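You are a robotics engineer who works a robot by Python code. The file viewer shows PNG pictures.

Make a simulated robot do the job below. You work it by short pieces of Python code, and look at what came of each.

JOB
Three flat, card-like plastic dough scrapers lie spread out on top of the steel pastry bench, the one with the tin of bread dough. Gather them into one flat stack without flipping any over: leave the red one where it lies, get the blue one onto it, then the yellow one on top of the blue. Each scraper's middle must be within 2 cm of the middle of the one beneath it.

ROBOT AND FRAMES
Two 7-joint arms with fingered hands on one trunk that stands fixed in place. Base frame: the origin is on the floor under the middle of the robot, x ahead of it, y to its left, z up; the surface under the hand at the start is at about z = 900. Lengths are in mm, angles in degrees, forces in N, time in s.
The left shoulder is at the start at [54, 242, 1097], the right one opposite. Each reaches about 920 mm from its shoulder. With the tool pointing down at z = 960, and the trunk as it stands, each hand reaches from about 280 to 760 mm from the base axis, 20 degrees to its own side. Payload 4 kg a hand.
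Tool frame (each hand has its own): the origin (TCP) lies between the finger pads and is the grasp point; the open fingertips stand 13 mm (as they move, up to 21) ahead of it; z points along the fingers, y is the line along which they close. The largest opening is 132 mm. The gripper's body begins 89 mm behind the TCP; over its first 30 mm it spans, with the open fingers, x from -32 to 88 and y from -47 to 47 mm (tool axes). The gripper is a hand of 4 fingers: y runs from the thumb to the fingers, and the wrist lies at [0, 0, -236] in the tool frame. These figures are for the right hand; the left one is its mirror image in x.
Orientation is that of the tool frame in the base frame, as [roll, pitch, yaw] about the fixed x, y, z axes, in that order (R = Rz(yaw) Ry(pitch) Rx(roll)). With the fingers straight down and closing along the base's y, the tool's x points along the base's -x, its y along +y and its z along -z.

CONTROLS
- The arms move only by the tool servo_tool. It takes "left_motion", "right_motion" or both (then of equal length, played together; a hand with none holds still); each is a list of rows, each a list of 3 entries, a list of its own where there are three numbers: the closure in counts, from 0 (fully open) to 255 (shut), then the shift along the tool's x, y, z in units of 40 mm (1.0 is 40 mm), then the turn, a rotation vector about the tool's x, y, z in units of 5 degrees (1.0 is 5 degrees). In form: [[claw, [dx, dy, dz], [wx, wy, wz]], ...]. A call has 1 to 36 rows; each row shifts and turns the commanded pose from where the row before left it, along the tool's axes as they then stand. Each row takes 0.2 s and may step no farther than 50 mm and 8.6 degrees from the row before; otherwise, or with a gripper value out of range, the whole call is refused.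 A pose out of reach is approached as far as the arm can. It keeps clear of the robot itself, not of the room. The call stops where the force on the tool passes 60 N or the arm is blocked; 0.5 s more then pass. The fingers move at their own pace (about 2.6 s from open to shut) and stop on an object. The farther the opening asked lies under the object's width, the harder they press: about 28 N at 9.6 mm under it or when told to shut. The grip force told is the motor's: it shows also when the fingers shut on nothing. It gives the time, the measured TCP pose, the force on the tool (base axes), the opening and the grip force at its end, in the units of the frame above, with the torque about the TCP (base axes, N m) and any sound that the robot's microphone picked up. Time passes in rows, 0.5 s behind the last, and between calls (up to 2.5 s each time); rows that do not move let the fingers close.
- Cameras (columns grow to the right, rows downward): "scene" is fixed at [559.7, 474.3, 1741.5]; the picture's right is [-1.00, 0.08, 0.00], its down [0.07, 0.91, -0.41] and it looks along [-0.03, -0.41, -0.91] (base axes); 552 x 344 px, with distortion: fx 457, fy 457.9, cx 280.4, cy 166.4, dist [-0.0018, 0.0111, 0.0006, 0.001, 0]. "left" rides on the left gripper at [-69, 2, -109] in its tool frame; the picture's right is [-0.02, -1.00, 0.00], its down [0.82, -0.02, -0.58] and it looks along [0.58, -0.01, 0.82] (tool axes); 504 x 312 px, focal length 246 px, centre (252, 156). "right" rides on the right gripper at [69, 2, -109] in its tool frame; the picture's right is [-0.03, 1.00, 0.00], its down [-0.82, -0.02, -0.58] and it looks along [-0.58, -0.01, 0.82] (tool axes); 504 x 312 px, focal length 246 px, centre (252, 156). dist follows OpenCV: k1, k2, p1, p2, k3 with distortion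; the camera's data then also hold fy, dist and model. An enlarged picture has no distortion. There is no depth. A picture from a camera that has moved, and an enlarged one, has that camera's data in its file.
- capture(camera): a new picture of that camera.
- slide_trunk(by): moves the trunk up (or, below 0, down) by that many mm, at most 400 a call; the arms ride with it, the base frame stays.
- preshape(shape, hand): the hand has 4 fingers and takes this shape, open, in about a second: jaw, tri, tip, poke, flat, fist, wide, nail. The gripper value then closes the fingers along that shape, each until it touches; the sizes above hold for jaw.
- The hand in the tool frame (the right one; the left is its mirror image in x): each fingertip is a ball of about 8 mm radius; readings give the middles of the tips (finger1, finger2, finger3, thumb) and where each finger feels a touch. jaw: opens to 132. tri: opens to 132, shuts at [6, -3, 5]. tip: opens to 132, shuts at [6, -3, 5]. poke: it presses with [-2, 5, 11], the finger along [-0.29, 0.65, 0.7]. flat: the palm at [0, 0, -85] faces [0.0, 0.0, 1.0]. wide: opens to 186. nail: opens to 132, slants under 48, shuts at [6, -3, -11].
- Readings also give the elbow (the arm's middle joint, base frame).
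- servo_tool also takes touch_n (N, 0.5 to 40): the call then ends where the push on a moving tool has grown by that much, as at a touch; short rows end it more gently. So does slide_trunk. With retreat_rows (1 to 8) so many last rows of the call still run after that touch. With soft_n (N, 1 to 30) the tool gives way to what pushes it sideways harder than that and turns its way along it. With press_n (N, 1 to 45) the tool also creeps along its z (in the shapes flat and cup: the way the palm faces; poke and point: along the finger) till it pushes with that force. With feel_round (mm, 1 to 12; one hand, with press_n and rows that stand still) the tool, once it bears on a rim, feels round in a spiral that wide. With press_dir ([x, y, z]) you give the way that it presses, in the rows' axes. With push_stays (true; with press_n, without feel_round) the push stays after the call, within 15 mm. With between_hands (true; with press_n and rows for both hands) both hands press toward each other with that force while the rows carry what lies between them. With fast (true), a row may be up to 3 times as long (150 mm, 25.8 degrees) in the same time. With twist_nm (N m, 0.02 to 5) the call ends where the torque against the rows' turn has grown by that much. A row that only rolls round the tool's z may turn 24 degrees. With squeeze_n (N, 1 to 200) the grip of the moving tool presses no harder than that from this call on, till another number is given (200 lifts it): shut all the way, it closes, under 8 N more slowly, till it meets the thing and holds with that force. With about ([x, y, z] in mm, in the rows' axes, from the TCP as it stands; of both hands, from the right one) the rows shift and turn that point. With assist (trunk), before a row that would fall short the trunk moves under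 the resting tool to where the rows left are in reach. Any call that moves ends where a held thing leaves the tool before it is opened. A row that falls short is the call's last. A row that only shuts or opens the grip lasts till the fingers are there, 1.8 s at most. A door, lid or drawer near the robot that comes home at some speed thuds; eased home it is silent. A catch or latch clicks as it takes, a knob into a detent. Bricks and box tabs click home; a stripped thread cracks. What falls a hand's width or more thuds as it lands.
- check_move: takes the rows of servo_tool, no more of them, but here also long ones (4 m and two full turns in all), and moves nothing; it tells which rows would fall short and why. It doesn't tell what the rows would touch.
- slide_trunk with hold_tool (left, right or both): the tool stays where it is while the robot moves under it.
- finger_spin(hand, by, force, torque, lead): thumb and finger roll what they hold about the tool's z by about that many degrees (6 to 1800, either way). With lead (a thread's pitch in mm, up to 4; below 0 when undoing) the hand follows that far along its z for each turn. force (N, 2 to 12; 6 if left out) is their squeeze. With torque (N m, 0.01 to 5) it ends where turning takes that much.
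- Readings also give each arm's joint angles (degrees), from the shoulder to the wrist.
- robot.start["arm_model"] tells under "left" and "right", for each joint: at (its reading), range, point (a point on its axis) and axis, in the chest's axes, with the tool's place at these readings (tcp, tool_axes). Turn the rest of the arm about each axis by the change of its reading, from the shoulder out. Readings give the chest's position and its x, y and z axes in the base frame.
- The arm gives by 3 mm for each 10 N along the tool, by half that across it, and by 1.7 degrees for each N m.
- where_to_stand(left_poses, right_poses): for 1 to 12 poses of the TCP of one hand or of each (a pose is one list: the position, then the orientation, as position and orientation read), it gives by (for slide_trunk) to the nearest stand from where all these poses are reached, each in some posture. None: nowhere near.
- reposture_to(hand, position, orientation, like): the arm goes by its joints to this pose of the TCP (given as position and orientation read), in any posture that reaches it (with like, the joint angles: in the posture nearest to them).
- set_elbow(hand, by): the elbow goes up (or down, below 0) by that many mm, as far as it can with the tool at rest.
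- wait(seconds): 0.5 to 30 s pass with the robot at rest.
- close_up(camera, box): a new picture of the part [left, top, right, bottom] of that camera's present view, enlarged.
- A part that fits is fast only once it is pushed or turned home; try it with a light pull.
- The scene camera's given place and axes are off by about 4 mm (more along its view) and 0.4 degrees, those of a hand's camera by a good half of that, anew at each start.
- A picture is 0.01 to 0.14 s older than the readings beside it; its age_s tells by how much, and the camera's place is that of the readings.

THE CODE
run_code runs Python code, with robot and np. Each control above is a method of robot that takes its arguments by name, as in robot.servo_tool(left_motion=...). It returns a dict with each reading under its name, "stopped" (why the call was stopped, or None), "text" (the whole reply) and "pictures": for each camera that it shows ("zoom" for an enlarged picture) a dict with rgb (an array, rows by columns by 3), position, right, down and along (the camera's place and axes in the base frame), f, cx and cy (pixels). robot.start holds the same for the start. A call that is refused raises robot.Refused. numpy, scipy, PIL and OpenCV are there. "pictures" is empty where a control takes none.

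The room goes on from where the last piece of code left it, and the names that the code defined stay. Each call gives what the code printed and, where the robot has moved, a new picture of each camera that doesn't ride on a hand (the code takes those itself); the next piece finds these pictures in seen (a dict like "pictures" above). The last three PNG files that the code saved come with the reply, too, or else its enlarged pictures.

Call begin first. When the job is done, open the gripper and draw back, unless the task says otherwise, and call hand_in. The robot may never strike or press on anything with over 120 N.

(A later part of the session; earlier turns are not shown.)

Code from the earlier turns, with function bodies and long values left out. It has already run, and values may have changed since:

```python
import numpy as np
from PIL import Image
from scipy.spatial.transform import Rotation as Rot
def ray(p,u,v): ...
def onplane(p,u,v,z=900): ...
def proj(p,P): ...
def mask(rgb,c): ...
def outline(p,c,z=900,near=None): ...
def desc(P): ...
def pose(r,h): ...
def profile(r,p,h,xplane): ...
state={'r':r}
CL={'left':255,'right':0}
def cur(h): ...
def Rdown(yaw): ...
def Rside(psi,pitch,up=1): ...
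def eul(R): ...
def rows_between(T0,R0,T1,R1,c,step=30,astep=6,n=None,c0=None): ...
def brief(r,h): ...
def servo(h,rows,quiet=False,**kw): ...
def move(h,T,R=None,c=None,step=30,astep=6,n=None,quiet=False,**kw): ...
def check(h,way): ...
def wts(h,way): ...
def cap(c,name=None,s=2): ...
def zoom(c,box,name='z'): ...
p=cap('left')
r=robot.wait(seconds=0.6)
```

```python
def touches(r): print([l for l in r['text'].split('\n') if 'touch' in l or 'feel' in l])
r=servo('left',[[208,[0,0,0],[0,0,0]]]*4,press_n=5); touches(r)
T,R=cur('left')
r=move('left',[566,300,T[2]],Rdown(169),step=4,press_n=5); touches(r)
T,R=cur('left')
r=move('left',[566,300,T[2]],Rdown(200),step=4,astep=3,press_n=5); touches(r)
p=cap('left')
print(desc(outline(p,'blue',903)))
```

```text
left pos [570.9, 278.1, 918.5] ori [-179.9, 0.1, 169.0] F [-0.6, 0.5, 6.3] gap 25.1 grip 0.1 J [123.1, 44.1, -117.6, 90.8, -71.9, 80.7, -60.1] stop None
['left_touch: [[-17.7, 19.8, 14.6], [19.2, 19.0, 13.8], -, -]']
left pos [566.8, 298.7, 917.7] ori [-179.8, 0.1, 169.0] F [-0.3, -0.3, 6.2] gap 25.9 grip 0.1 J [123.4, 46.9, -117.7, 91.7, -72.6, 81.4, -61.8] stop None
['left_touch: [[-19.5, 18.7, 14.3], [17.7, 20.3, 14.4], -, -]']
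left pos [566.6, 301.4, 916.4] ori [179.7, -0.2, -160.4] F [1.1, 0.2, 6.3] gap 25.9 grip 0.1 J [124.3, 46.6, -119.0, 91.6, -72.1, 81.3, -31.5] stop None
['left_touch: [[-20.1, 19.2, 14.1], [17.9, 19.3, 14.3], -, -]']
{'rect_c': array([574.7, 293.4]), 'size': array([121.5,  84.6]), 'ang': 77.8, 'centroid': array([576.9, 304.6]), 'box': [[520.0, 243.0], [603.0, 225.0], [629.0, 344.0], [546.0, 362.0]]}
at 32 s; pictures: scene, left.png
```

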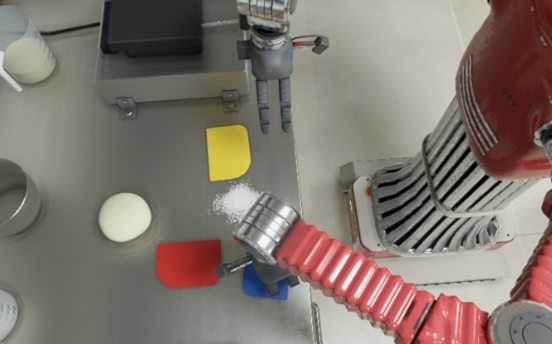

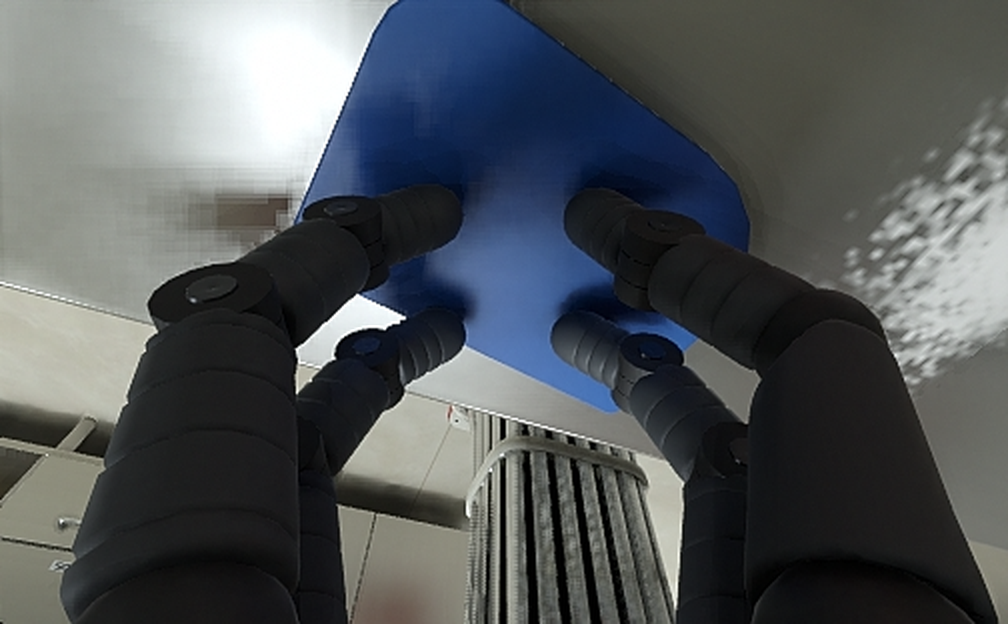

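```python
r=move('left',[566,300,1010],Rdown(180),step=15)
ims=[]
zz=zoom('left',[160,70,244,122],'z')
for sh in ['flat','poke','tip','wide']:
    r=robot.preshape(shape=sh,hand='left'); state['r']=r
    print(sh,r['left_fingertips'],r['left_finger_gap'])
    p=robot.capture(camera='left')['pictures']['left']
    ims.append(p['rgb'])
CL['left']=0
Image.fromarray(np.vstack([np.hstack(ims[0:2]),np.hstack(ims[2:4])])).save('n.png')
```

```text
left pos [564.4, 298.9, 1007.9] ori [180.0, 0.0, -179.6] F [0.4, 0.1, 0.2] gap 25.9 grip 0.2 J [129.7, 45.5, -113.7, 87.5, -68.3, 91.4, -52.0] stop None
flat [[-17.8, 32.1, 15.9], [17.0, 9.9, 14.0], [18.7, -11.7, 13.3], [-18.2, 23.0, 1.9]] 0.2
poke [[-18.1, 9.7, -32.5], [18.3, 9.8, -30.2], [18.3, -8.5, -28.9], [-1.3, 3.4, 5.9]] 0.2
tip [[-17.7, 71.9, 5.2], [18.0, 73.1, 5.0], [18.2, -72.0, 4.8], [-18.3, -73.4, 5.9]] 129.7
wide [[-18.2, 101.4, -11.7], [18.3, 102.2, -11.7], [17.9, -102.7, -11.0], [-18.7, -100.7, -13.8]] 185.8
at 37 s; pictures: scene, z.png, n.png
```

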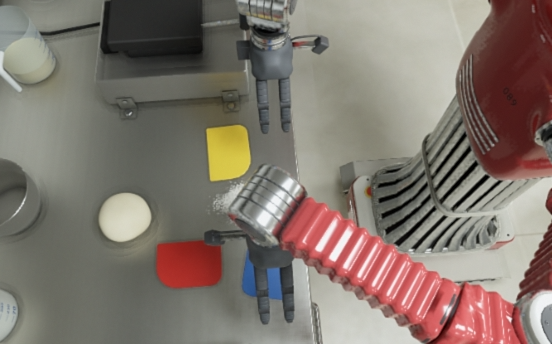

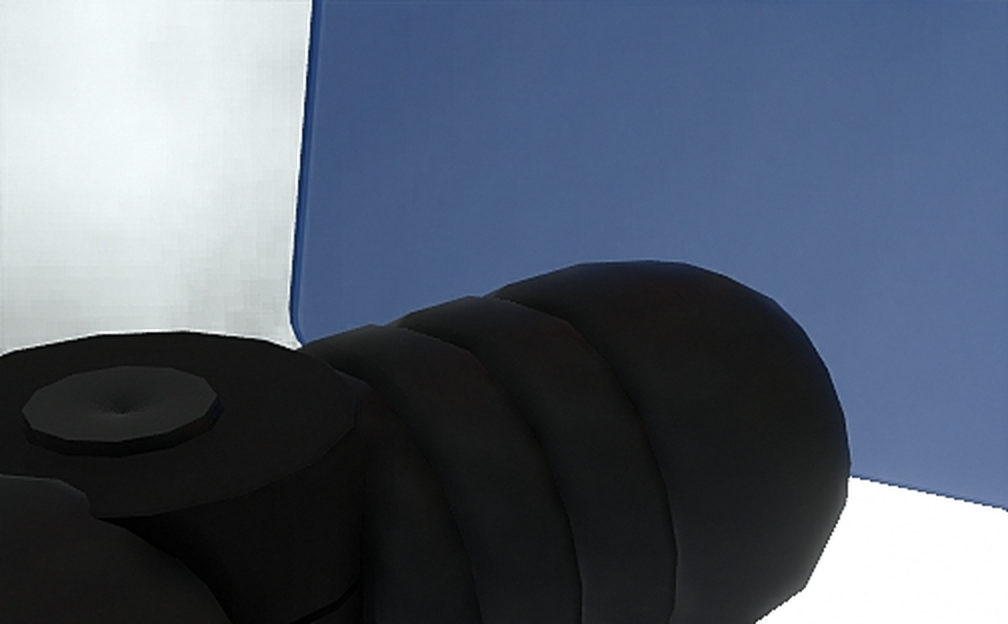

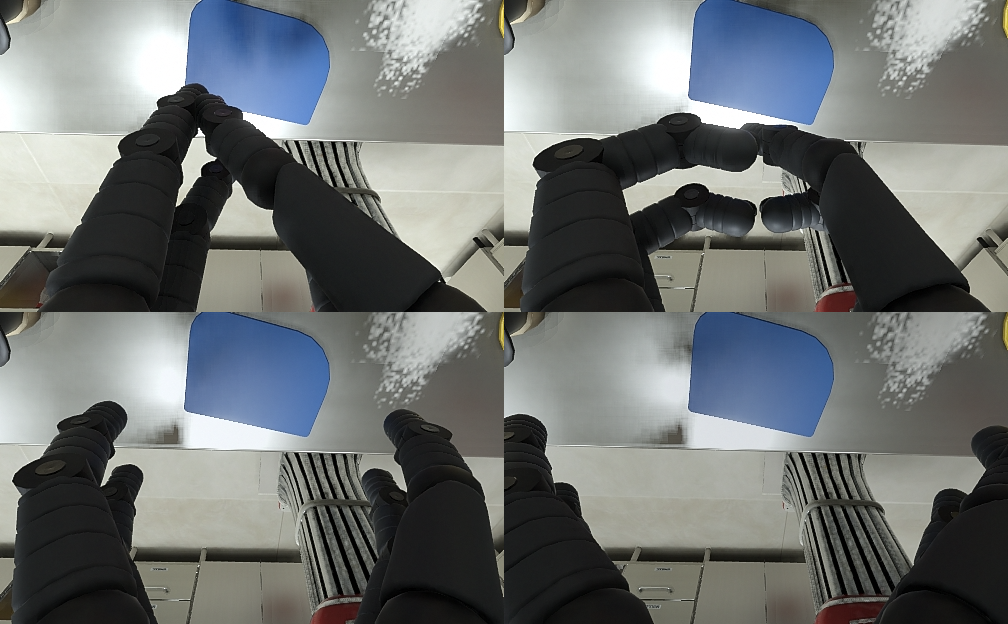

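```python
def rows_path(T0,R0,poses,c):
    rows=[]
    for i,(T,R) in enumerate(poses):
        ci=c[i] if hasattr(c,'__len__') else c
        rv=Rot.from_matrix(R0.T@R).as_rotvec()
        rows.append([float(ci),(R0.T@(np.array(T)-T0)/40).tolist(),(np.degrees(rv)/5).tolist()])
        T0,R0=np.array(T,float),R
    return rows
def Rx(a): return Rot.from_euler('x',a,degrees=True).as_matrix()
def Rz(a): return Rot.from_euler('z',a,degrees=True).as_matrix()
PAD=np.array([0,-101.7,-12.3])
def padpose(P,yaw,lean=10):
    R=Rdown(yaw)@Rx(lean)
    return np.array(P,float)-R@PAD,R
def padnow(h='left'):
    T,R=cur(h); return T+R@PAD
P0=np.array([574.5,293])+18*np.array([np.cos(np.radians(-101.5)),np.sin(np.radians(-101.5))])
print(P0)
T,R=padpose([P0[0],P0[1],990],235)
print(T,check('left',[(T,R),padpose([P0[0],P0[1],912],235),padpose([565,300,912],270),padpose([555,300,912],305)]))
r=move('left',T,R,c=0)
T,R=padpose([P0[0],P0[1],925],235)
r=move('left',T,R,c=0,step=15)
print(r['left_fingertips'],padnow())
p=cap('left')
```

```text
[570.91137718 275.36135532]
[490.61885078 331.58278756 960.22684497] every row is in reach
left fingertips at the last pose, as now bent (base frame): [[382.0, 201.0, 877.0], [402.0, 171.0, 876.0], [567.0, 286.0, 912.0], [545.0, 315.0, 914.0]]
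left pos [493.8, 332.7, 959.8] ori [-169.7, 0.0, -125.1] F [0.1, 0.1, -0.3] gap 184.8 grip 0.0 J [136.4, 65.9, -119.7, 112.2, -75.3, 80.0, 7.4] stop None
left pos [488.9, 331.7, 897.6] ori [-170.0, 0.4, -125.2] F [0.2, 0.4, -0.5] gap 184.8 grip 0.2 J [129.8, 67.0, -122.6, 115.4, -82.2, 72.9, 9.4] stop None
[[-18.2, 101.4, -11.7], [18.3, 102.2, -11.7], [18.4, -102.8, -12.0], [-18.7, -100.7, -13.8]] [568.87597396 275.0287901  927.37242948]
at 42 s; pictures: scene, left.png
```

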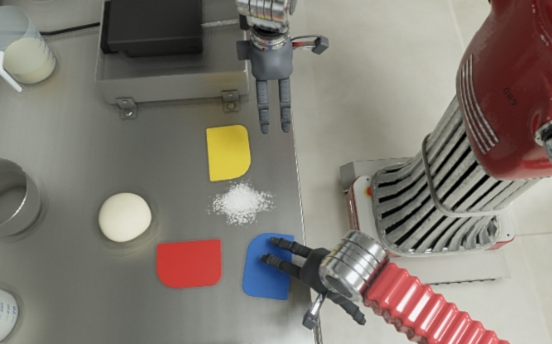

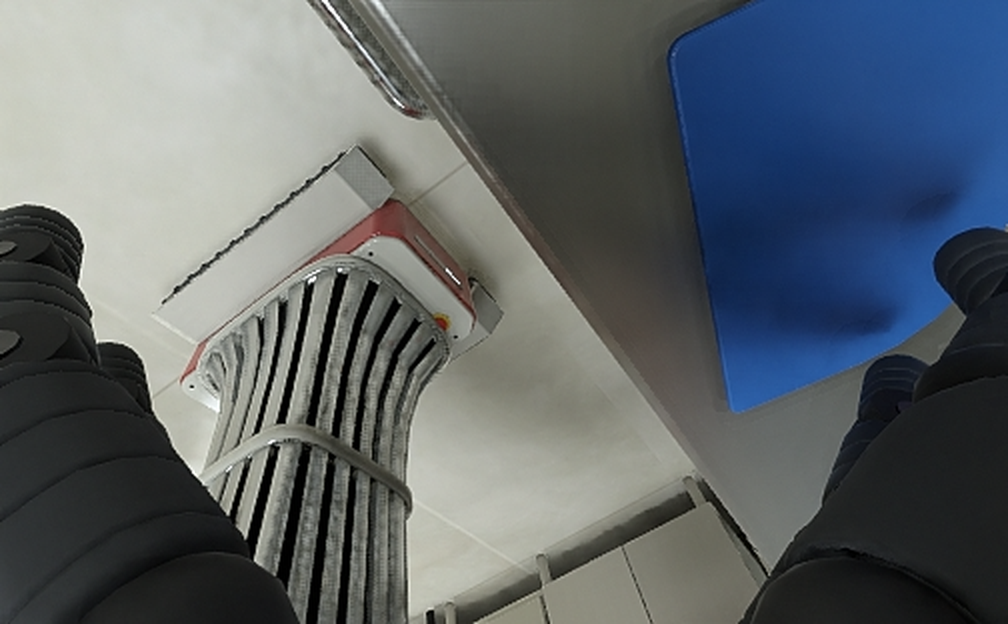

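```python
def Ry(a): return Rot.from_euler('y',a,degrees=True).as_matrix()
def padpose(P,yaw,lean=12):
    R=Rdown(yaw)@Rx(lean)@Ry(1.5)
    return np.array(P,float)-R@PAD,R
T,R=padpose([P0[0],P0[1],920],235)
r=move('left',T,R,step=5)
T,R=padpose([P0[0],P0[1],904],235)
r=move('left',T,R,step=1.5,touch_n=3); touches(r); print(padnow())
def downdir(h='left'):
    return (cur(h)[1].T@np.array([0,0,-1.])).tolist()
r=servo('left',[[0,[0,0,0],[0,0,0]]]*5,press_n=5,press_dir=downdir()); touches(r); print(padnow(),r['left_fingertips'])
T,R=cur('left')
r=move('left',T+[-5,20,0],R,step=3,press_n=5,press_dir=downdir()); touches(r); print(padnow(),r['left_fingertips'])
p=cap('left')
zz=zoom('scene',[200,210,340,320],'z')
print(desc(outline(zz,'blue',903)))
```

```text
left pos [490.1, 328.3, 886.5] ori [-168.4, -1.5, -125.3] F [-0.2, 0.0, 0.3] gap 184.8 grip 0.1 J [128.0, 68.3, -122.5, 115.1, -81.8, 70.1, 8.0] stop None
left pos [493.0, 332.6, 876.1] ori [-167.5, -1.7, -125.3] F [0.5, -1.3, 2.6] gap 184.5 grip 0.1 J [126.8, 68.7, -122.9, 114.8, -82.9, 68.3, 7.4] stop stopped in row 10 (left hand): the force on the tool changed by as much as was asked; the commanded pose now lies on the row's line, as far along as the tool got
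['left_touch: [-, -, [18.2, -99.4, -5.5], -]']
[572.44421209 277.58698722 910.10537591]
left pos [492.3, 332.7, 873.9] ori [-167.4, -1.6, -125.3] F [-0.4, 0.3, 3.7] gap 185.7 grip 0.0 J [126.7, 68.9, -123.0, 115.0, -83.1, 68.0, 7.4] stop None
['left_touch: [-, -, [17.7, -101.0, -6.3], [-19.3, -99.7, -7.7]]']
[571.6640556  277.67678597 908.07561407] [[-18.2, 101.4, -11.7], [18.3, 102.2, -11.7], [18.3, -102.5, -12.7], [-19.0, -102.0, -15.1]]
left pos [487.9, 352.2, 872.5] ori [-167.3, -1.5, -125.5] F [-0.3, -1.5, 5.0] gap 185.7 grip 0.0 J [126.8, 71.9, -122.8, 114.6, -83.4, 69.3, 4.3] stop None
['left_touch: [-, -, [18.5, -102.2, -7.0], [-18.2, -100.8, -9.8]]']
[566.99072926 296.88985486 906.84566044] [[-18.2, 101.4, -11.7], [18.3, 102.2, -11.7], [17.7, -102.9, -13.7], [-17.7, -101.7, -15.0]]
{'rect_c': array([564.2, 312.8]), 'size': array([119.4,  84.3]), 'ang': 79.1, 'centroid': array([568.8, 316.3]), 'box': [[511.0, 262.0], [594.0, 246.0], [617.0, 363.0], [534.0, 379.0]]}
at 48 s; pictures: scene, left.png, z.png
```

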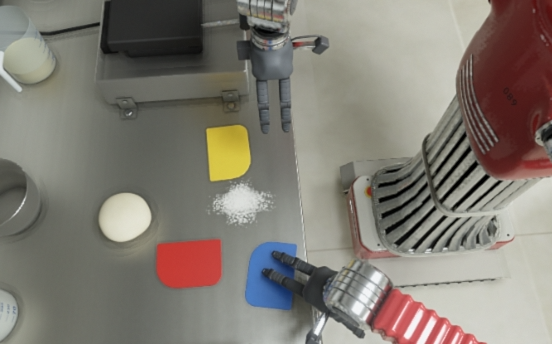

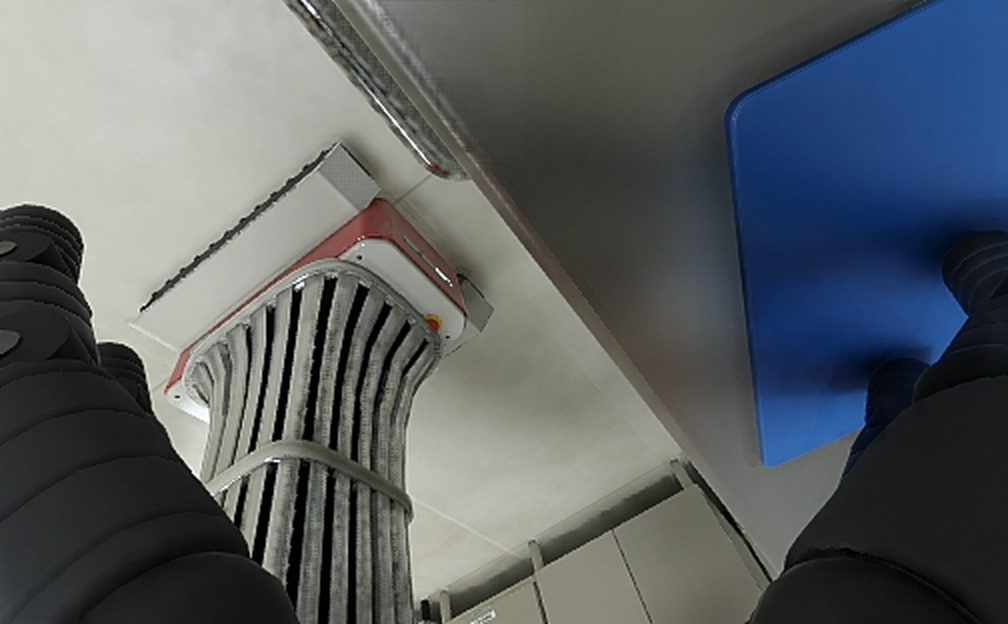

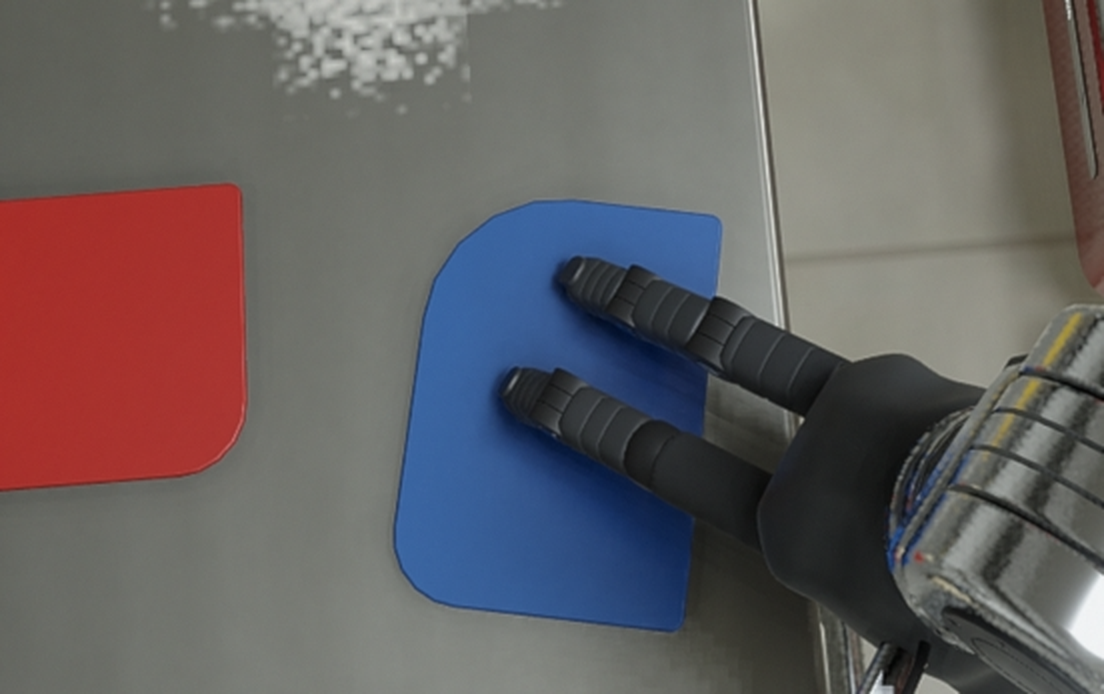

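```python
def padslide(dxy,dyaw,h='left',press=5,step=4,astep=3):
    T0,R0=cur(h); P=T0+R0@PAD
    n=int(max(1,np.ceil(np.linalg.norm(dxy)/step),np.ceil(abs(dyaw)/astep)))
    poses=[]
    for i in range(1,n+1):
        R=Rz(dyaw*i/n)@R0
        poses.append((P+np.array([dxy[0],dxy[1],0])*i/n-R@PAD,R))
    rows=rows_path(T0,R0,poses,CL[h])
    print(robot.check_move(**{h+'_motion':rows})['text'])
    r=servo(h,rows,press_n=press,press_dir=downdir(h)); touches(r); print('pad',padnow(h))
    return r
r=padslide([0,0],65)
p=cap('left')
zz=zoom('scene',[200,210,340,320],'z')
print(desc(outline(zz,'blue',903)))
```

```text
every row is in reach
left fingertips at the last pose, as now bent (base frame): [[386.0, 214.0, 859.0], [403.0, 182.0, 860.0], [576.0, 282.0, 905.0], [557.0, 312.0, 906.0]]
left pos [483.5, 249.8, 872.0] ori [-167.0, -1.1, -60.0] F [0.2, -0.6, 4.1] gap 185.7 grip 0.0 J [122.5, 51.8, -118.2, 122.9, -94.9, 75.8, 99.7] stop None
['left_touch: [-, -, [18.0, -103.0, -6.9], [-17.3, -99.8, -8.7]]']
pad [566.58659539 298.5428706  906.85584933]
{'rect_c': array([563.4, 313.7]), 'size': array([119.4,  84.3]), 'ang': 79.6, 'centroid': array([566.3, 323.3]), 'box': [[511.0, 263.0], [594.0, 247.0], [616.0, 365.0], [533.0, 380.0]]}
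at 53 s; pictures: scene, left.png, z.png
```

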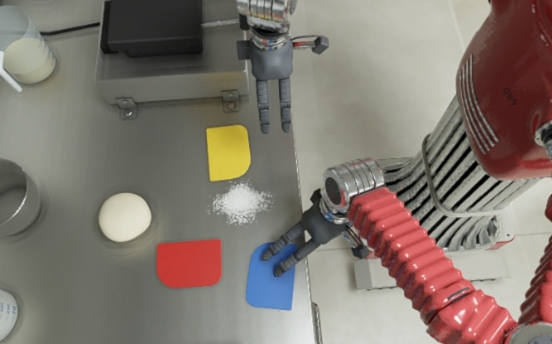

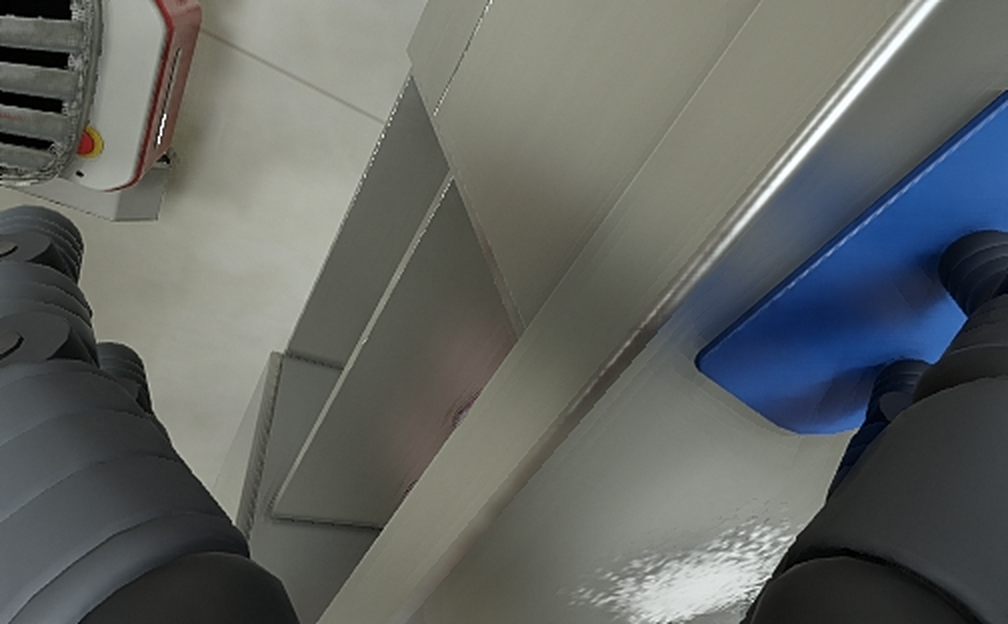

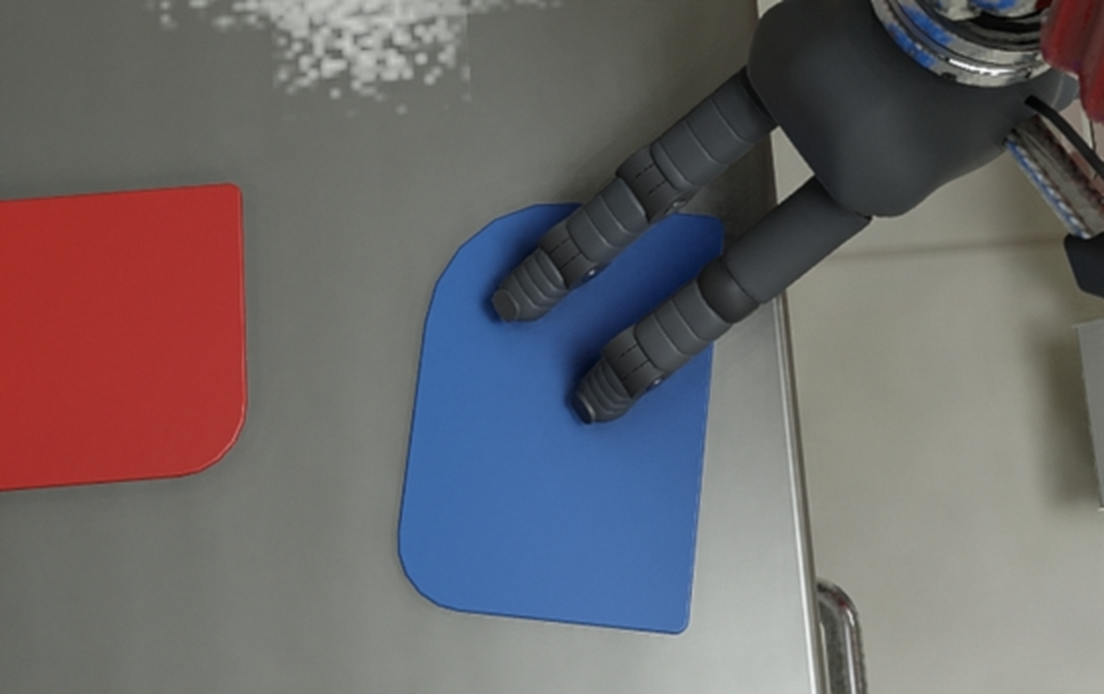

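```python
def padlift(dz=14,h='left'):
    T,R=cur(h); return move(h,T+[0,0,dz],R,step=5,quiet=True)
def padgo(P,yaw,h='left',z=922):
    T0,R0=cur(h); Pa=T0+R0@PAD
    T1,R1=padpose([P[0],P[1],z],yaw); Pb=np.array([P[0],P[1],z],float)
    rv=Rot.from_matrix(R0.T@R1).as_rotvec()
    n=int(max(1,np.ceil(np.degrees(np.linalg.norm(rv))/6),np.ceil(np.linalg.norm(Pb-Pa)/20)))
    poses=[]
    for i in range(1,n+1):
        R=R0@Rot.from_rotvec(rv*i/n).as_matrix(); poses.append((Pa+(Pb-Pa)*i/n-R@PAD,R))
    r=servo(h,rows_path(T0,R0,poses,CL[h])); print('pad',padnow(h)); return r
def paddown(h='left',press=5):
    T,R=cur(h); dz=padnow(h)[2]-904
    r=move(h,T-[0,0,dz],R,step=1.8,touch_n=3,quiet=True)
    r=servo(h,[[CL[h],[0,0,0],[0,0,0]]]*5,press_n=press,press_dir=downdir(h)); touches(r); print('pad',padnow(h)); return r
def padorbit(dyaw,dxy=(0,0),rad=10,turns=3,phase=180,n=36,h='left',press=5):
    T0,R0=cur(h); P=T0+R0@PAD; poses=[]
    for i in range(1,n+1):
        s=i/n; a=np.radians(phase)+2*np.pi*turns*s
        o=rad*np.array([np.cos(a)-np.cos(np.radians(phase)),np.sin(a)-np.sin(np.radians(phase)),0])
        R=Rz(dyaw*s)@R0
        poses.append((P+o+np.array([dxy[0],dxy[1],0])*s-R@PAD,R))
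    rows=rows_path(T0,R0,poses,CL[h])
    print(robot.check_move(**{h+'_motion':rows})['text'].split('\n')[0])
    r=servo(h,rows,press_n=press,press_dir=downdir(h)); touches(r); print('pad',padnow(h))
    return r
padlift(); padgo([567,298],238); paddown()
r=padorbit(60,rad=11,turns=3,phase=-60)
p=cap('left')
zz=zoom('scene',[200,210,340,320],'z')
print(desc(outline(zz,'blue',903)))
```

```text
left pos [483.6, 347.3, 889.3] ori [-168.0, -1.8, -122.5] F [0.0, -0.3, 1.3] gap 185.2 grip 0.0 J [125.1, 72.3, -117.4, 115.7, -83.4, 73.3, 8.9] stop None
pad [565.90165776 296.10364207 922.45946417]
left pos [484.9, 345.7, 872.6] ori [-167.1, -1.5, -122.4] F [-0.2, -0.3, 4.9] gap 185.6 grip 0.1 J [123.1, 72.7, -117.7, 116.2, -85.5, 70.9, 9.3] stop None
['left_touch: [-, -, [17.5, -101.8, -6.8], [-17.4, -99.4, -8.0]]']
pad [566.76906609 294.81994221 907.28221069]
every row is in reach
left pos [482.0, 252.0, 873.5] ori [-166.6, -1.2, -62.7] F [-1.8, -0.1, 6.8] gap 185.5 grip 0.1 J [117.9, 54.3, -112.3, 123.8, -97.1, 79.0, 96.5] stop None
['left_touch: [-, -, [17.8, -99.9, -7.3], [-18.5, -99.7, -7.7]]']
pad [567.03774998 296.7286983  909.02611191]
{'rect_c': array([551.7, 309.8]), 'size': array([ 84.4, 119.1]), 'ang': 23.2, 'centroid': array([551.1, 319.4]), 'box': [[489.0, 348.0], [536.0, 238.0], [614.0, 272.0], [567.0, 381.0]]}
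at 69 s; pictures: scene, left.png, z.png
```

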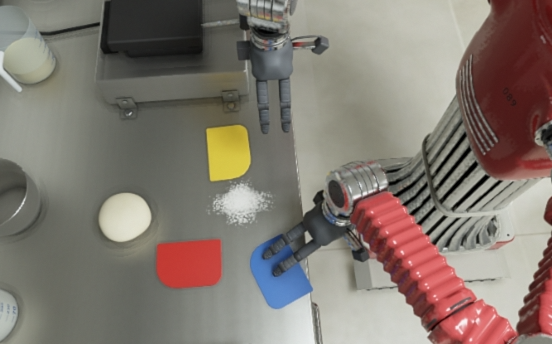

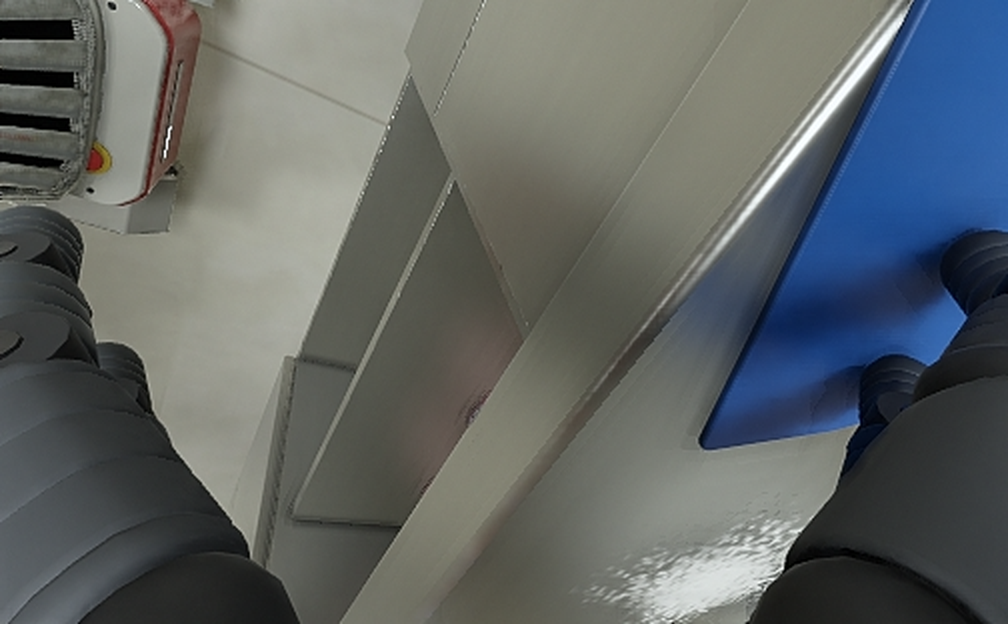

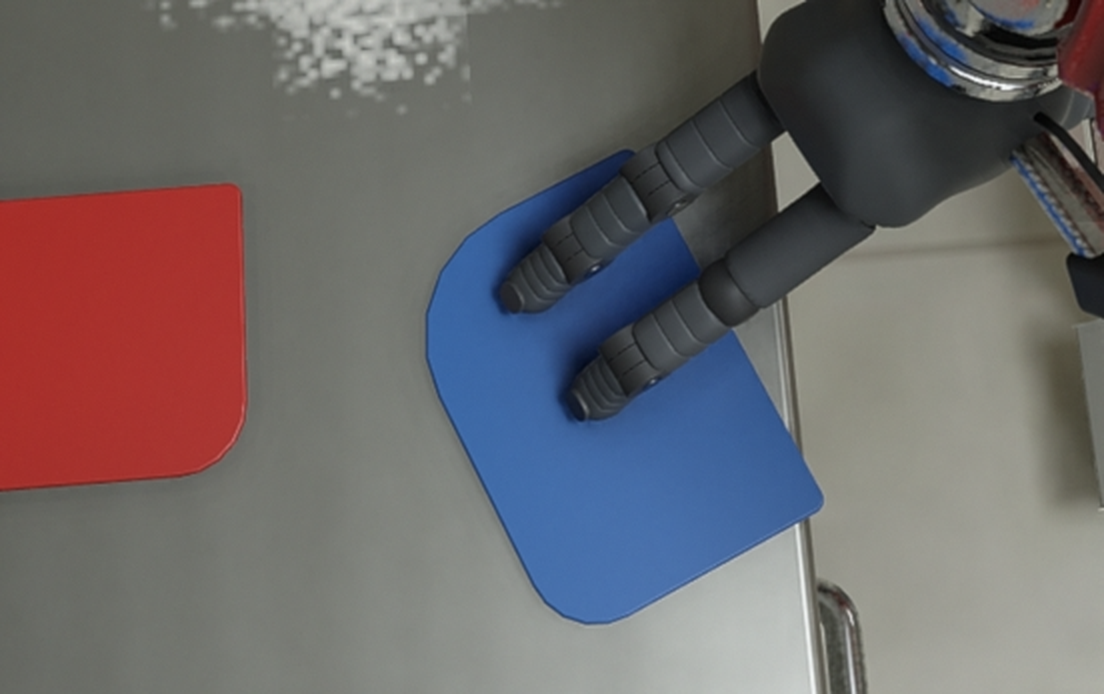

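```python
padlift(); padgo([565,294],238); paddown()
r=padorbit(60,dxy=(0,8),rad=13,turns=3,phase=-90)
zz=zoom('scene',[200,210,340,320],'z')
print(desc(outline(zz,'blue',903)))
```

```text
left pos [482.5, 344.9, 888.9] ori [-168.1, -1.7, -122.0] F [0.2, 0.6, 1.5] gap 184.1 grip 0.0 J [114.1, 73.1, -106.7, 115.8, -86.3, 75.5, 10.1] stop None
pad [565.26094036 294.33985584 921.89209864]
left pos [483.3, 344.5, 872.6] ori [-167.0, -1.8, -122.1] F [0.7, 0.8, 5.1] gap 185.5 grip 0.1 J [112.0, 73.7, -106.9, 116.4, -88.0, 72.7, 10.3] stop None
['left_touch: [-, -, [17.8, -99.3, -7.1], [-18.2, -100.0, -8.1]]']
pad [565.4822299  294.23985601 907.4450716 ]
every row is in reach
left pos [478.1, 256.5, 872.9] ori [-166.7, -1.1, -62.1] F [-0.7, 0.3, 5.7] gap 185.5 grip 0.1 J [107.7, 56.4, -102.2, 123.6, -100.5, 84.0, 95.9] stop None
['left_touch: [-, -, [17.7, -100.0, -7.5], [-18.5, -100.0, -7.6]]']
pad [562.74989964 302.08804986 908.25964085]
{'rect_c': array([544.3, 310.3]), 'size': array([ 84.7, 119.1]), 'ang': 68.5, 'centroid': array([544. , 314.4]), 'box': [[473.0, 293.0], [584.0, 249.0], [615.0, 328.0], [504.0, 371.0]]}
at 84 s; pictures: scene, z.png
```

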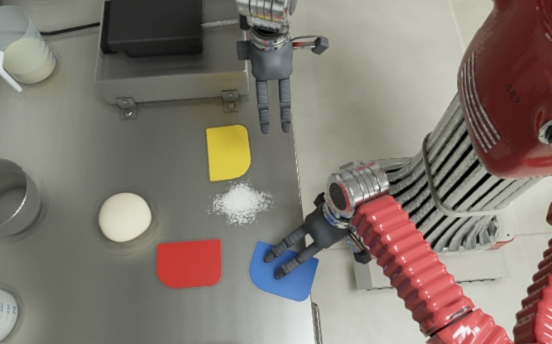

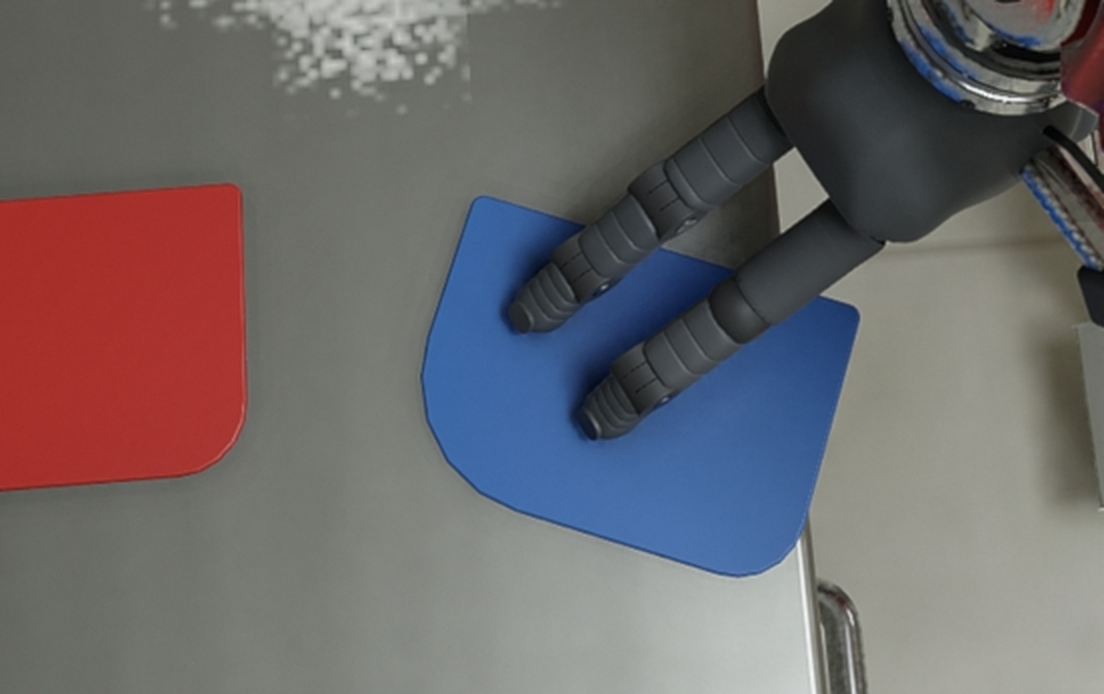

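```python
padlift(); padgo([567,301],255); paddown()
r=padorbit(25,dxy=(-8,0),rad=11,turns=2,phase=180,n=28)
zz=zoom('scene',[200,210,340,320],'z')
print(desc(outline(zz,'blue',903)))
```

```text
left pos [472.8, 324.8, 888.5] ori [-168.1, -1.1, -105.0] F [0.3, 0.2, 0.2] gap 185.7 grip 0.0 J [107.3, 72.1, -97.5, 121.7, -92.4, 79.5, 35.2] stop None
pad [566.63760413 300.31228506 921.50054345]
left pos [473.3, 324.4, 873.6] ori [-166.9, -1.2, -105.3] F [1.3, -1.1, 5.7] gap 184.2 grip 0.0 J [105.2, 72.9, -98.0, 122.7, -94.9, 76.8, 35.4] stop None
['left_touch: [-, -, [17.9, -100.8, -7.8], [-18.9, -98.8, -7.9]]']
pad [566.34722795 299.70573584 908.62265963]
every row is in reach
left pos [461.9, 283.5, 871.6] ori [-166.8, -1.2, -80.0] F [1.1, 1.4, 4.3] gap 185.6 grip 0.1 J [103.2, 65.6, -95.9, 127.7, -100.8, 83.1, 73.1] stop None
['left_touch: [-, -, [18.4, -102.2, -7.3], [-18.7, -100.8, -7.5]]']
pad [556.51469725 300.93163309 906.79058443]
{'rect_c': array([534.5, 305.8]), 'size': array([ 84.1, 119. ]), 'ang': 85.4, 'centroid': array([541.9, 310.4]), 'box': [[472.0, 269.0], [590.0, 259.0], [597.0, 343.0], [479.0, 353.0]]}
at 98 s; pictures: scene, z.png
```

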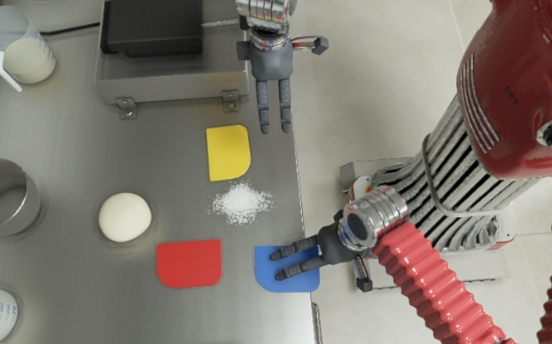

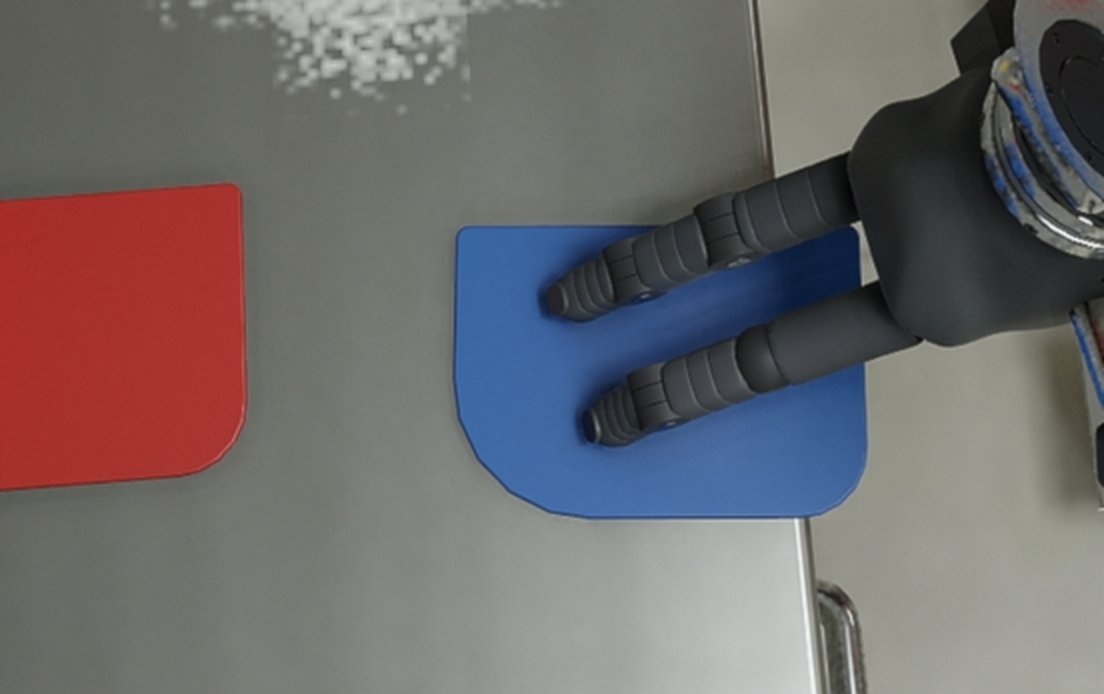

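```python
r=padslide([-12,0],4,step=2)
padlift(20)
T,R=cur('left')
r=move('left',[520,305,1000],Rdown(270),step=20)
r=robot.preshape(shape='jaw',hand='left'); state['r']=r; CL['left']=0
p=cap('left')
print(desc(outline(p,'blue',903)))
```

```text
every row is in reach
left fingertips at the last pose, as now bent (base frame): [[349.0, 269.0, 861.0], [356.0, 234.0, 861.0], [550.0, 283.0, 906.0], [540.0, 319.0, 907.0]]
left pos [452.1, 276.0, 873.8] ori [-166.9, -0.9, -76.3] F [2.5, -0.2, 3.1] gap 185.6 grip 0.0 J [103.2, 64.7, -95.6, 129.6, -100.9, 84.8, 79.5] stop None
['left_touch: [-, -, [18.2, -101.1, -6.3], [-19.0, -100.1, -8.2]]']
pad [545.49638923 299.33393126 908.82602076]
left pos [520.8, 304.1, 1003.4] ori [-179.9, 0.0, -89.9] F [0.5, 0.5, 0.0] gap 184.8 grip 0.0 J [113.8, 54.1, -89.0, 98.6, -78.3, 102.4, 46.0] stop None
{'rect_c': array([528.9, 303.9]), 'size': array([ 86. , 121.8]), 'ang': 87.4, 'centroid': array([527.7, 302.4]), 'box': [[466.0, 264.0], [588.0, 258.0], [592.0, 344.0], [470.0, 350.0]]}
at 103 s; pictures: scene, left.png
```

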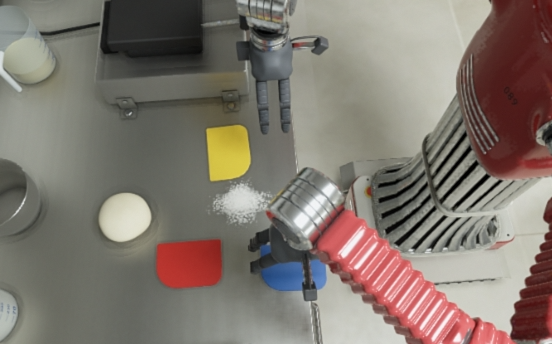

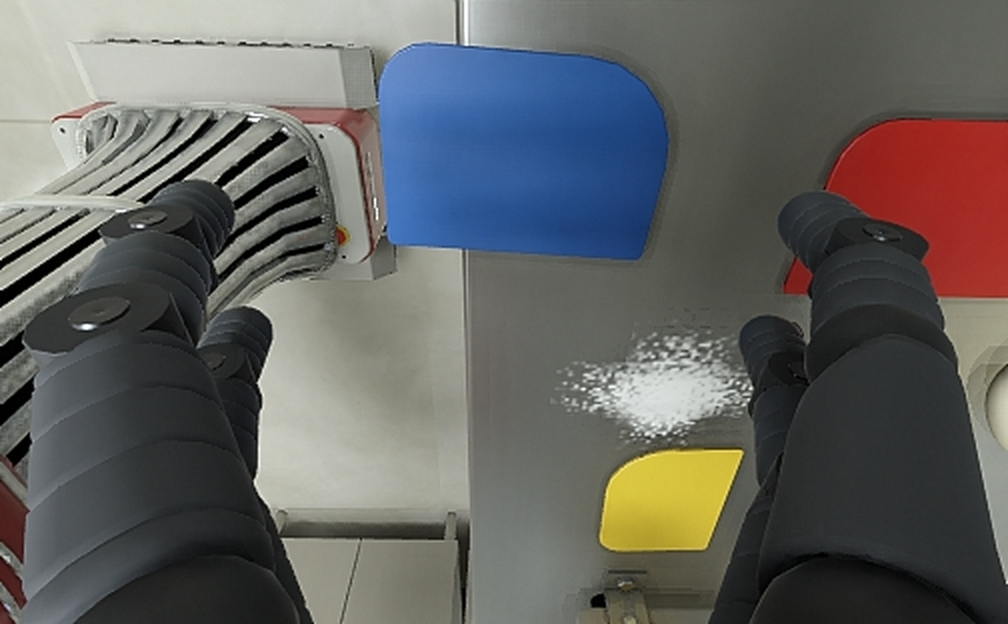

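```python
way=[([430,305,1000],Rside(-2.6,50,-1)),([425,305,940],Rside(-2.6,15,-1)),([435,305,902],Rside(-2.6,0,-1)),([475,302,902],Rside(-2.6,0,-1))]
print(check('left',way))
r=move('left',*way[0],c=150)
r=move('left',*way[1])
r=move('left',*way[2],step=12)
print(r['left_elbow'],r['left_fingertips'])
p=cap('left')
zz=zoom('scene',[230,200,400,320],'z')
```

```text
left hand would fall short: row 2, 3, 4, 5, 6 (row 2: joint 4 at its end (1 is at the shoulder); short by 9.0 mm and 4.0 degrees; another posture of the arm reaches the last pose; with assist the robot looks for a place from which the rows are in reach)
left fingertips at the last pose, as now bent (base frame): [[481.0, 321.0, 826.0], [480.0, 285.0, 826.0], [480.0, 285.0, 976.0], [481.0, 322.0, 975.0]]
left pos [439.8, 307.6, 999.8] ori [-143.6, 0.1, -92.2] F [0.3, 0.3, -0.5] gap 57.2 grip 0.1 J [112.6, 81.3, -83.8, 143.9, -103.4, 82.8, 61.3] stop None
left pos [440.2, 307.8, 1000.0] ori [-143.7, 0.3, -92.2] F [0.5, 0.5, -1.2] gap 53.3 grip 0.0 J [112.6, 81.2, -83.8, 143.7, -103.3, 82.9, 61.2] stop None
left pos [440.1, 306.5, 999.0] ori [-143.2, -0.3, -92.1] F [0.0, 0.2, -1.0] gap 53.3 grip 0.1 J [112.3, 81.6, -83.9, 143.8, -103.7, 82.0, 61.2] stop None
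[135.0, 586.5, 1121.6] [[-18.3, 35.4, 5.3], [17.9, 34.1, 5.2], [17.8, -35.4, 4.7], [-19.1, -35.4, 5.0]]
at 106 s; pictures: scene, left.png, z.png
```

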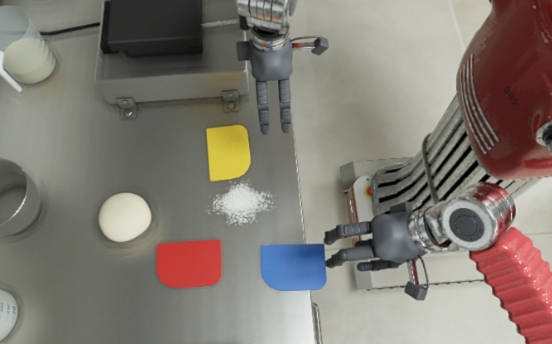

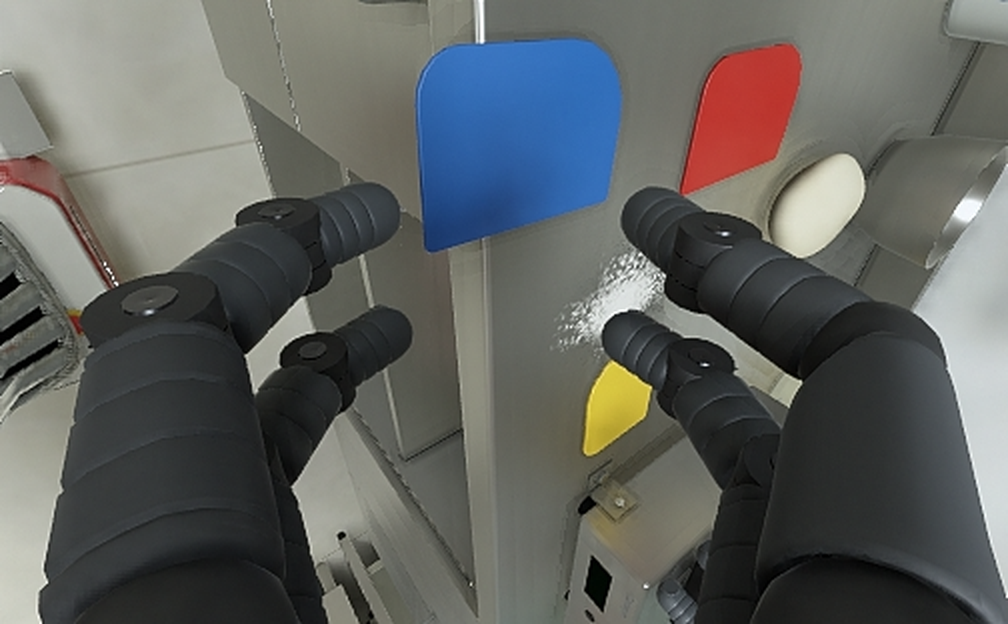

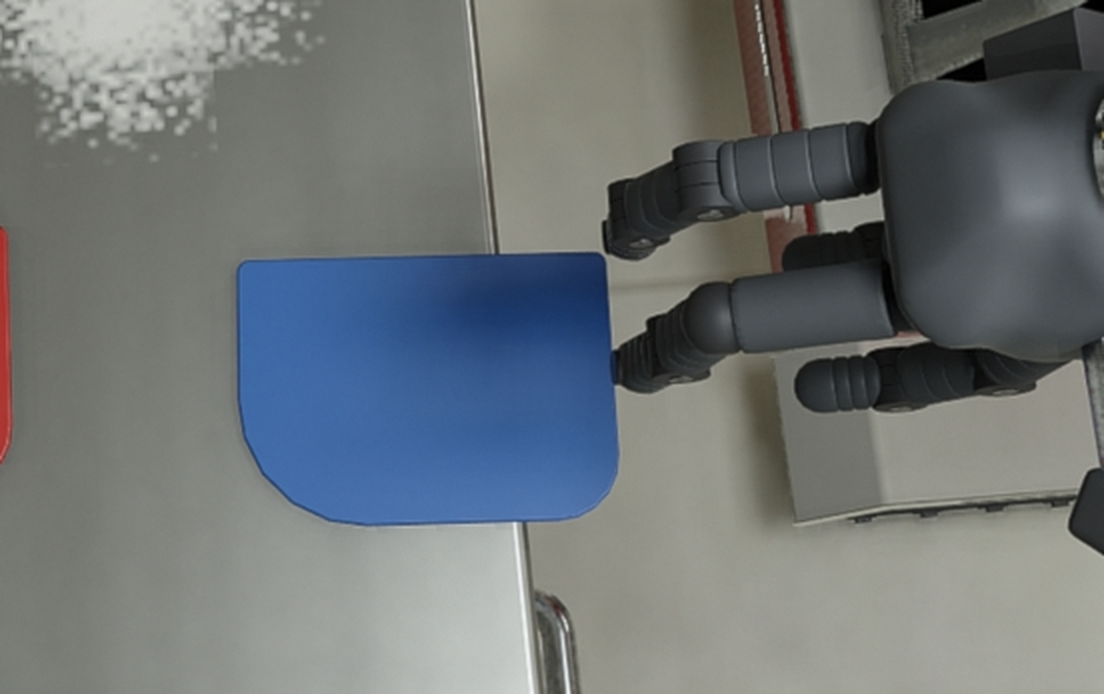

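```python
print(r['text'][-600:])
r=robot.slide_trunk(by=150); state['r']=r; print(r['text'])
r=servo('left',[[150,[0,0,0],[0,0,0]]])
way=[([430,305,1000],Rside(-2.6,50,-1)),([425,305,940],Rside(-2.6,15,-1)),([435,305,902],Rside(-2.6,0,-1)),([475,302,902],Rside(-2.6,0,-1)),([475,302,990],Rside(0,0,-1)),([665,282,990],Rside(0,10,-1)),([665,282,935],Rside(0,20,-1)),([655,282,920],Rside(0,70,-1))]
print(check('left',way))
```

```text
orientation: [179.9, -0.1, 179.9]
right_force: [-0.4, 0.1, -0.1]
right_wrist_torque: [-0.01, 0.01, 0.03]
right_finger_gap: 131.9
right_grip_force: 0.0
right_shape: jaw
right_fingertips: [[17.0, 74.3, 4.7], [-17.4, 73.6, 5.1], [-18.1, -73.0, 5.1], [18.2, -73.9, 5.4]]
right_joint angles: [102.9, 6.1, -66.2, 73.7, 88.5, -115.0, -21.6]
right_elbow: [407.0, -253.9, 1145.2]
left joints allow a turn about the tool's z of: [230.0, -110.0]
trunk travel left (down, up): [-327.0, 428.0]
chest position: [34.5, 0.1, 1098.8]
chest axes: [[0.9914, 0.0, -0.1307], [0.0, 1.0, -0.0001], [0.1307, 0.0001, 0.9914]]
clock: 108.5
left_position: [441.1, 307.8, 1148.3]
left_orientation: [-143.0, -0.1, -92.2]
left_force: [0.2, 0.1, 0.1]
left_wrist_torque: [0.01, 0.01, 0.01]
left_finger_gap: 53.5
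left_grip_force: 0.1
left_shape: jaw
left_fingertips: [[-18.3, 35.4, 5.3], [17.9, 34.1, 5.2], [17.8, -35.4, 4.7], [-19.1, -35.4, 5.0]]
left_joint angles: [72.9, 75.6, -48.8, 140.0, -107.7, 89.0, 57.9]
left_elbow: [141.7, 580.8, 1233.6]
right_position: [544.2, 11.7, 1192.5]
right_orientation: [-179.8, -0.3, 179.9]
right_force: [-0.1, -0.4, -0.2]
right_wrist_torque: [0.0, 0.0, 0.02]
right_finger_gap: 131.9
right_grip_force: 0.0
right_shape: jaw
right_fingertips: [[17.0, 74.3, 4.7], [-17.4, 73.6, 5.1], [-18.1, -73.0, 5.1], [18.2, -73.9, 5.4]]
right_joint angles: [97.5, 3.8, -65.3, 66.7, 85.1, -115.3, -27.0]
right_elbow: [381.9, -236.8, 1292.7]
trunk travel left (down, up): [-477.0, 278.0]
chest position: [10.5, -0.2, 1247.8]
chest axes: [[0.9993, 0.0, -0.0379], [0.0, 1.0, -0.0001], [0.0379, 0.0001, 0.9993]]
left pos [440.5, 306.5, 1149.2] ori [-143.0, -0.2, -92.2] F [-0.3, -0.7, 0.9] gap 53.5 grip 0.0 J [73.0, 75.6, -48.8, 140.0, -107.7, 89.0, 57.9] stop None
left hand would fall short: row 2, 3, 4, 5, 6, 7, 8, 9, 10, 11, 12 (row 2: joint 4 at its end (1 is at the shoulder); short by 76.0 mm and 2.0 degrees; another posture of the arm reaches the last pose; with assist the robot looks for a place from which the rows are in reach)
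left fingertips at the last pose, as now bent (base frame): [[623.0, 300.0, 903.0], [623.0, 264.0, 903.0], [689.0, 264.0, 927.0], [689.0, 301.0, 927.0]]
at 109 s; pictures: scene
```

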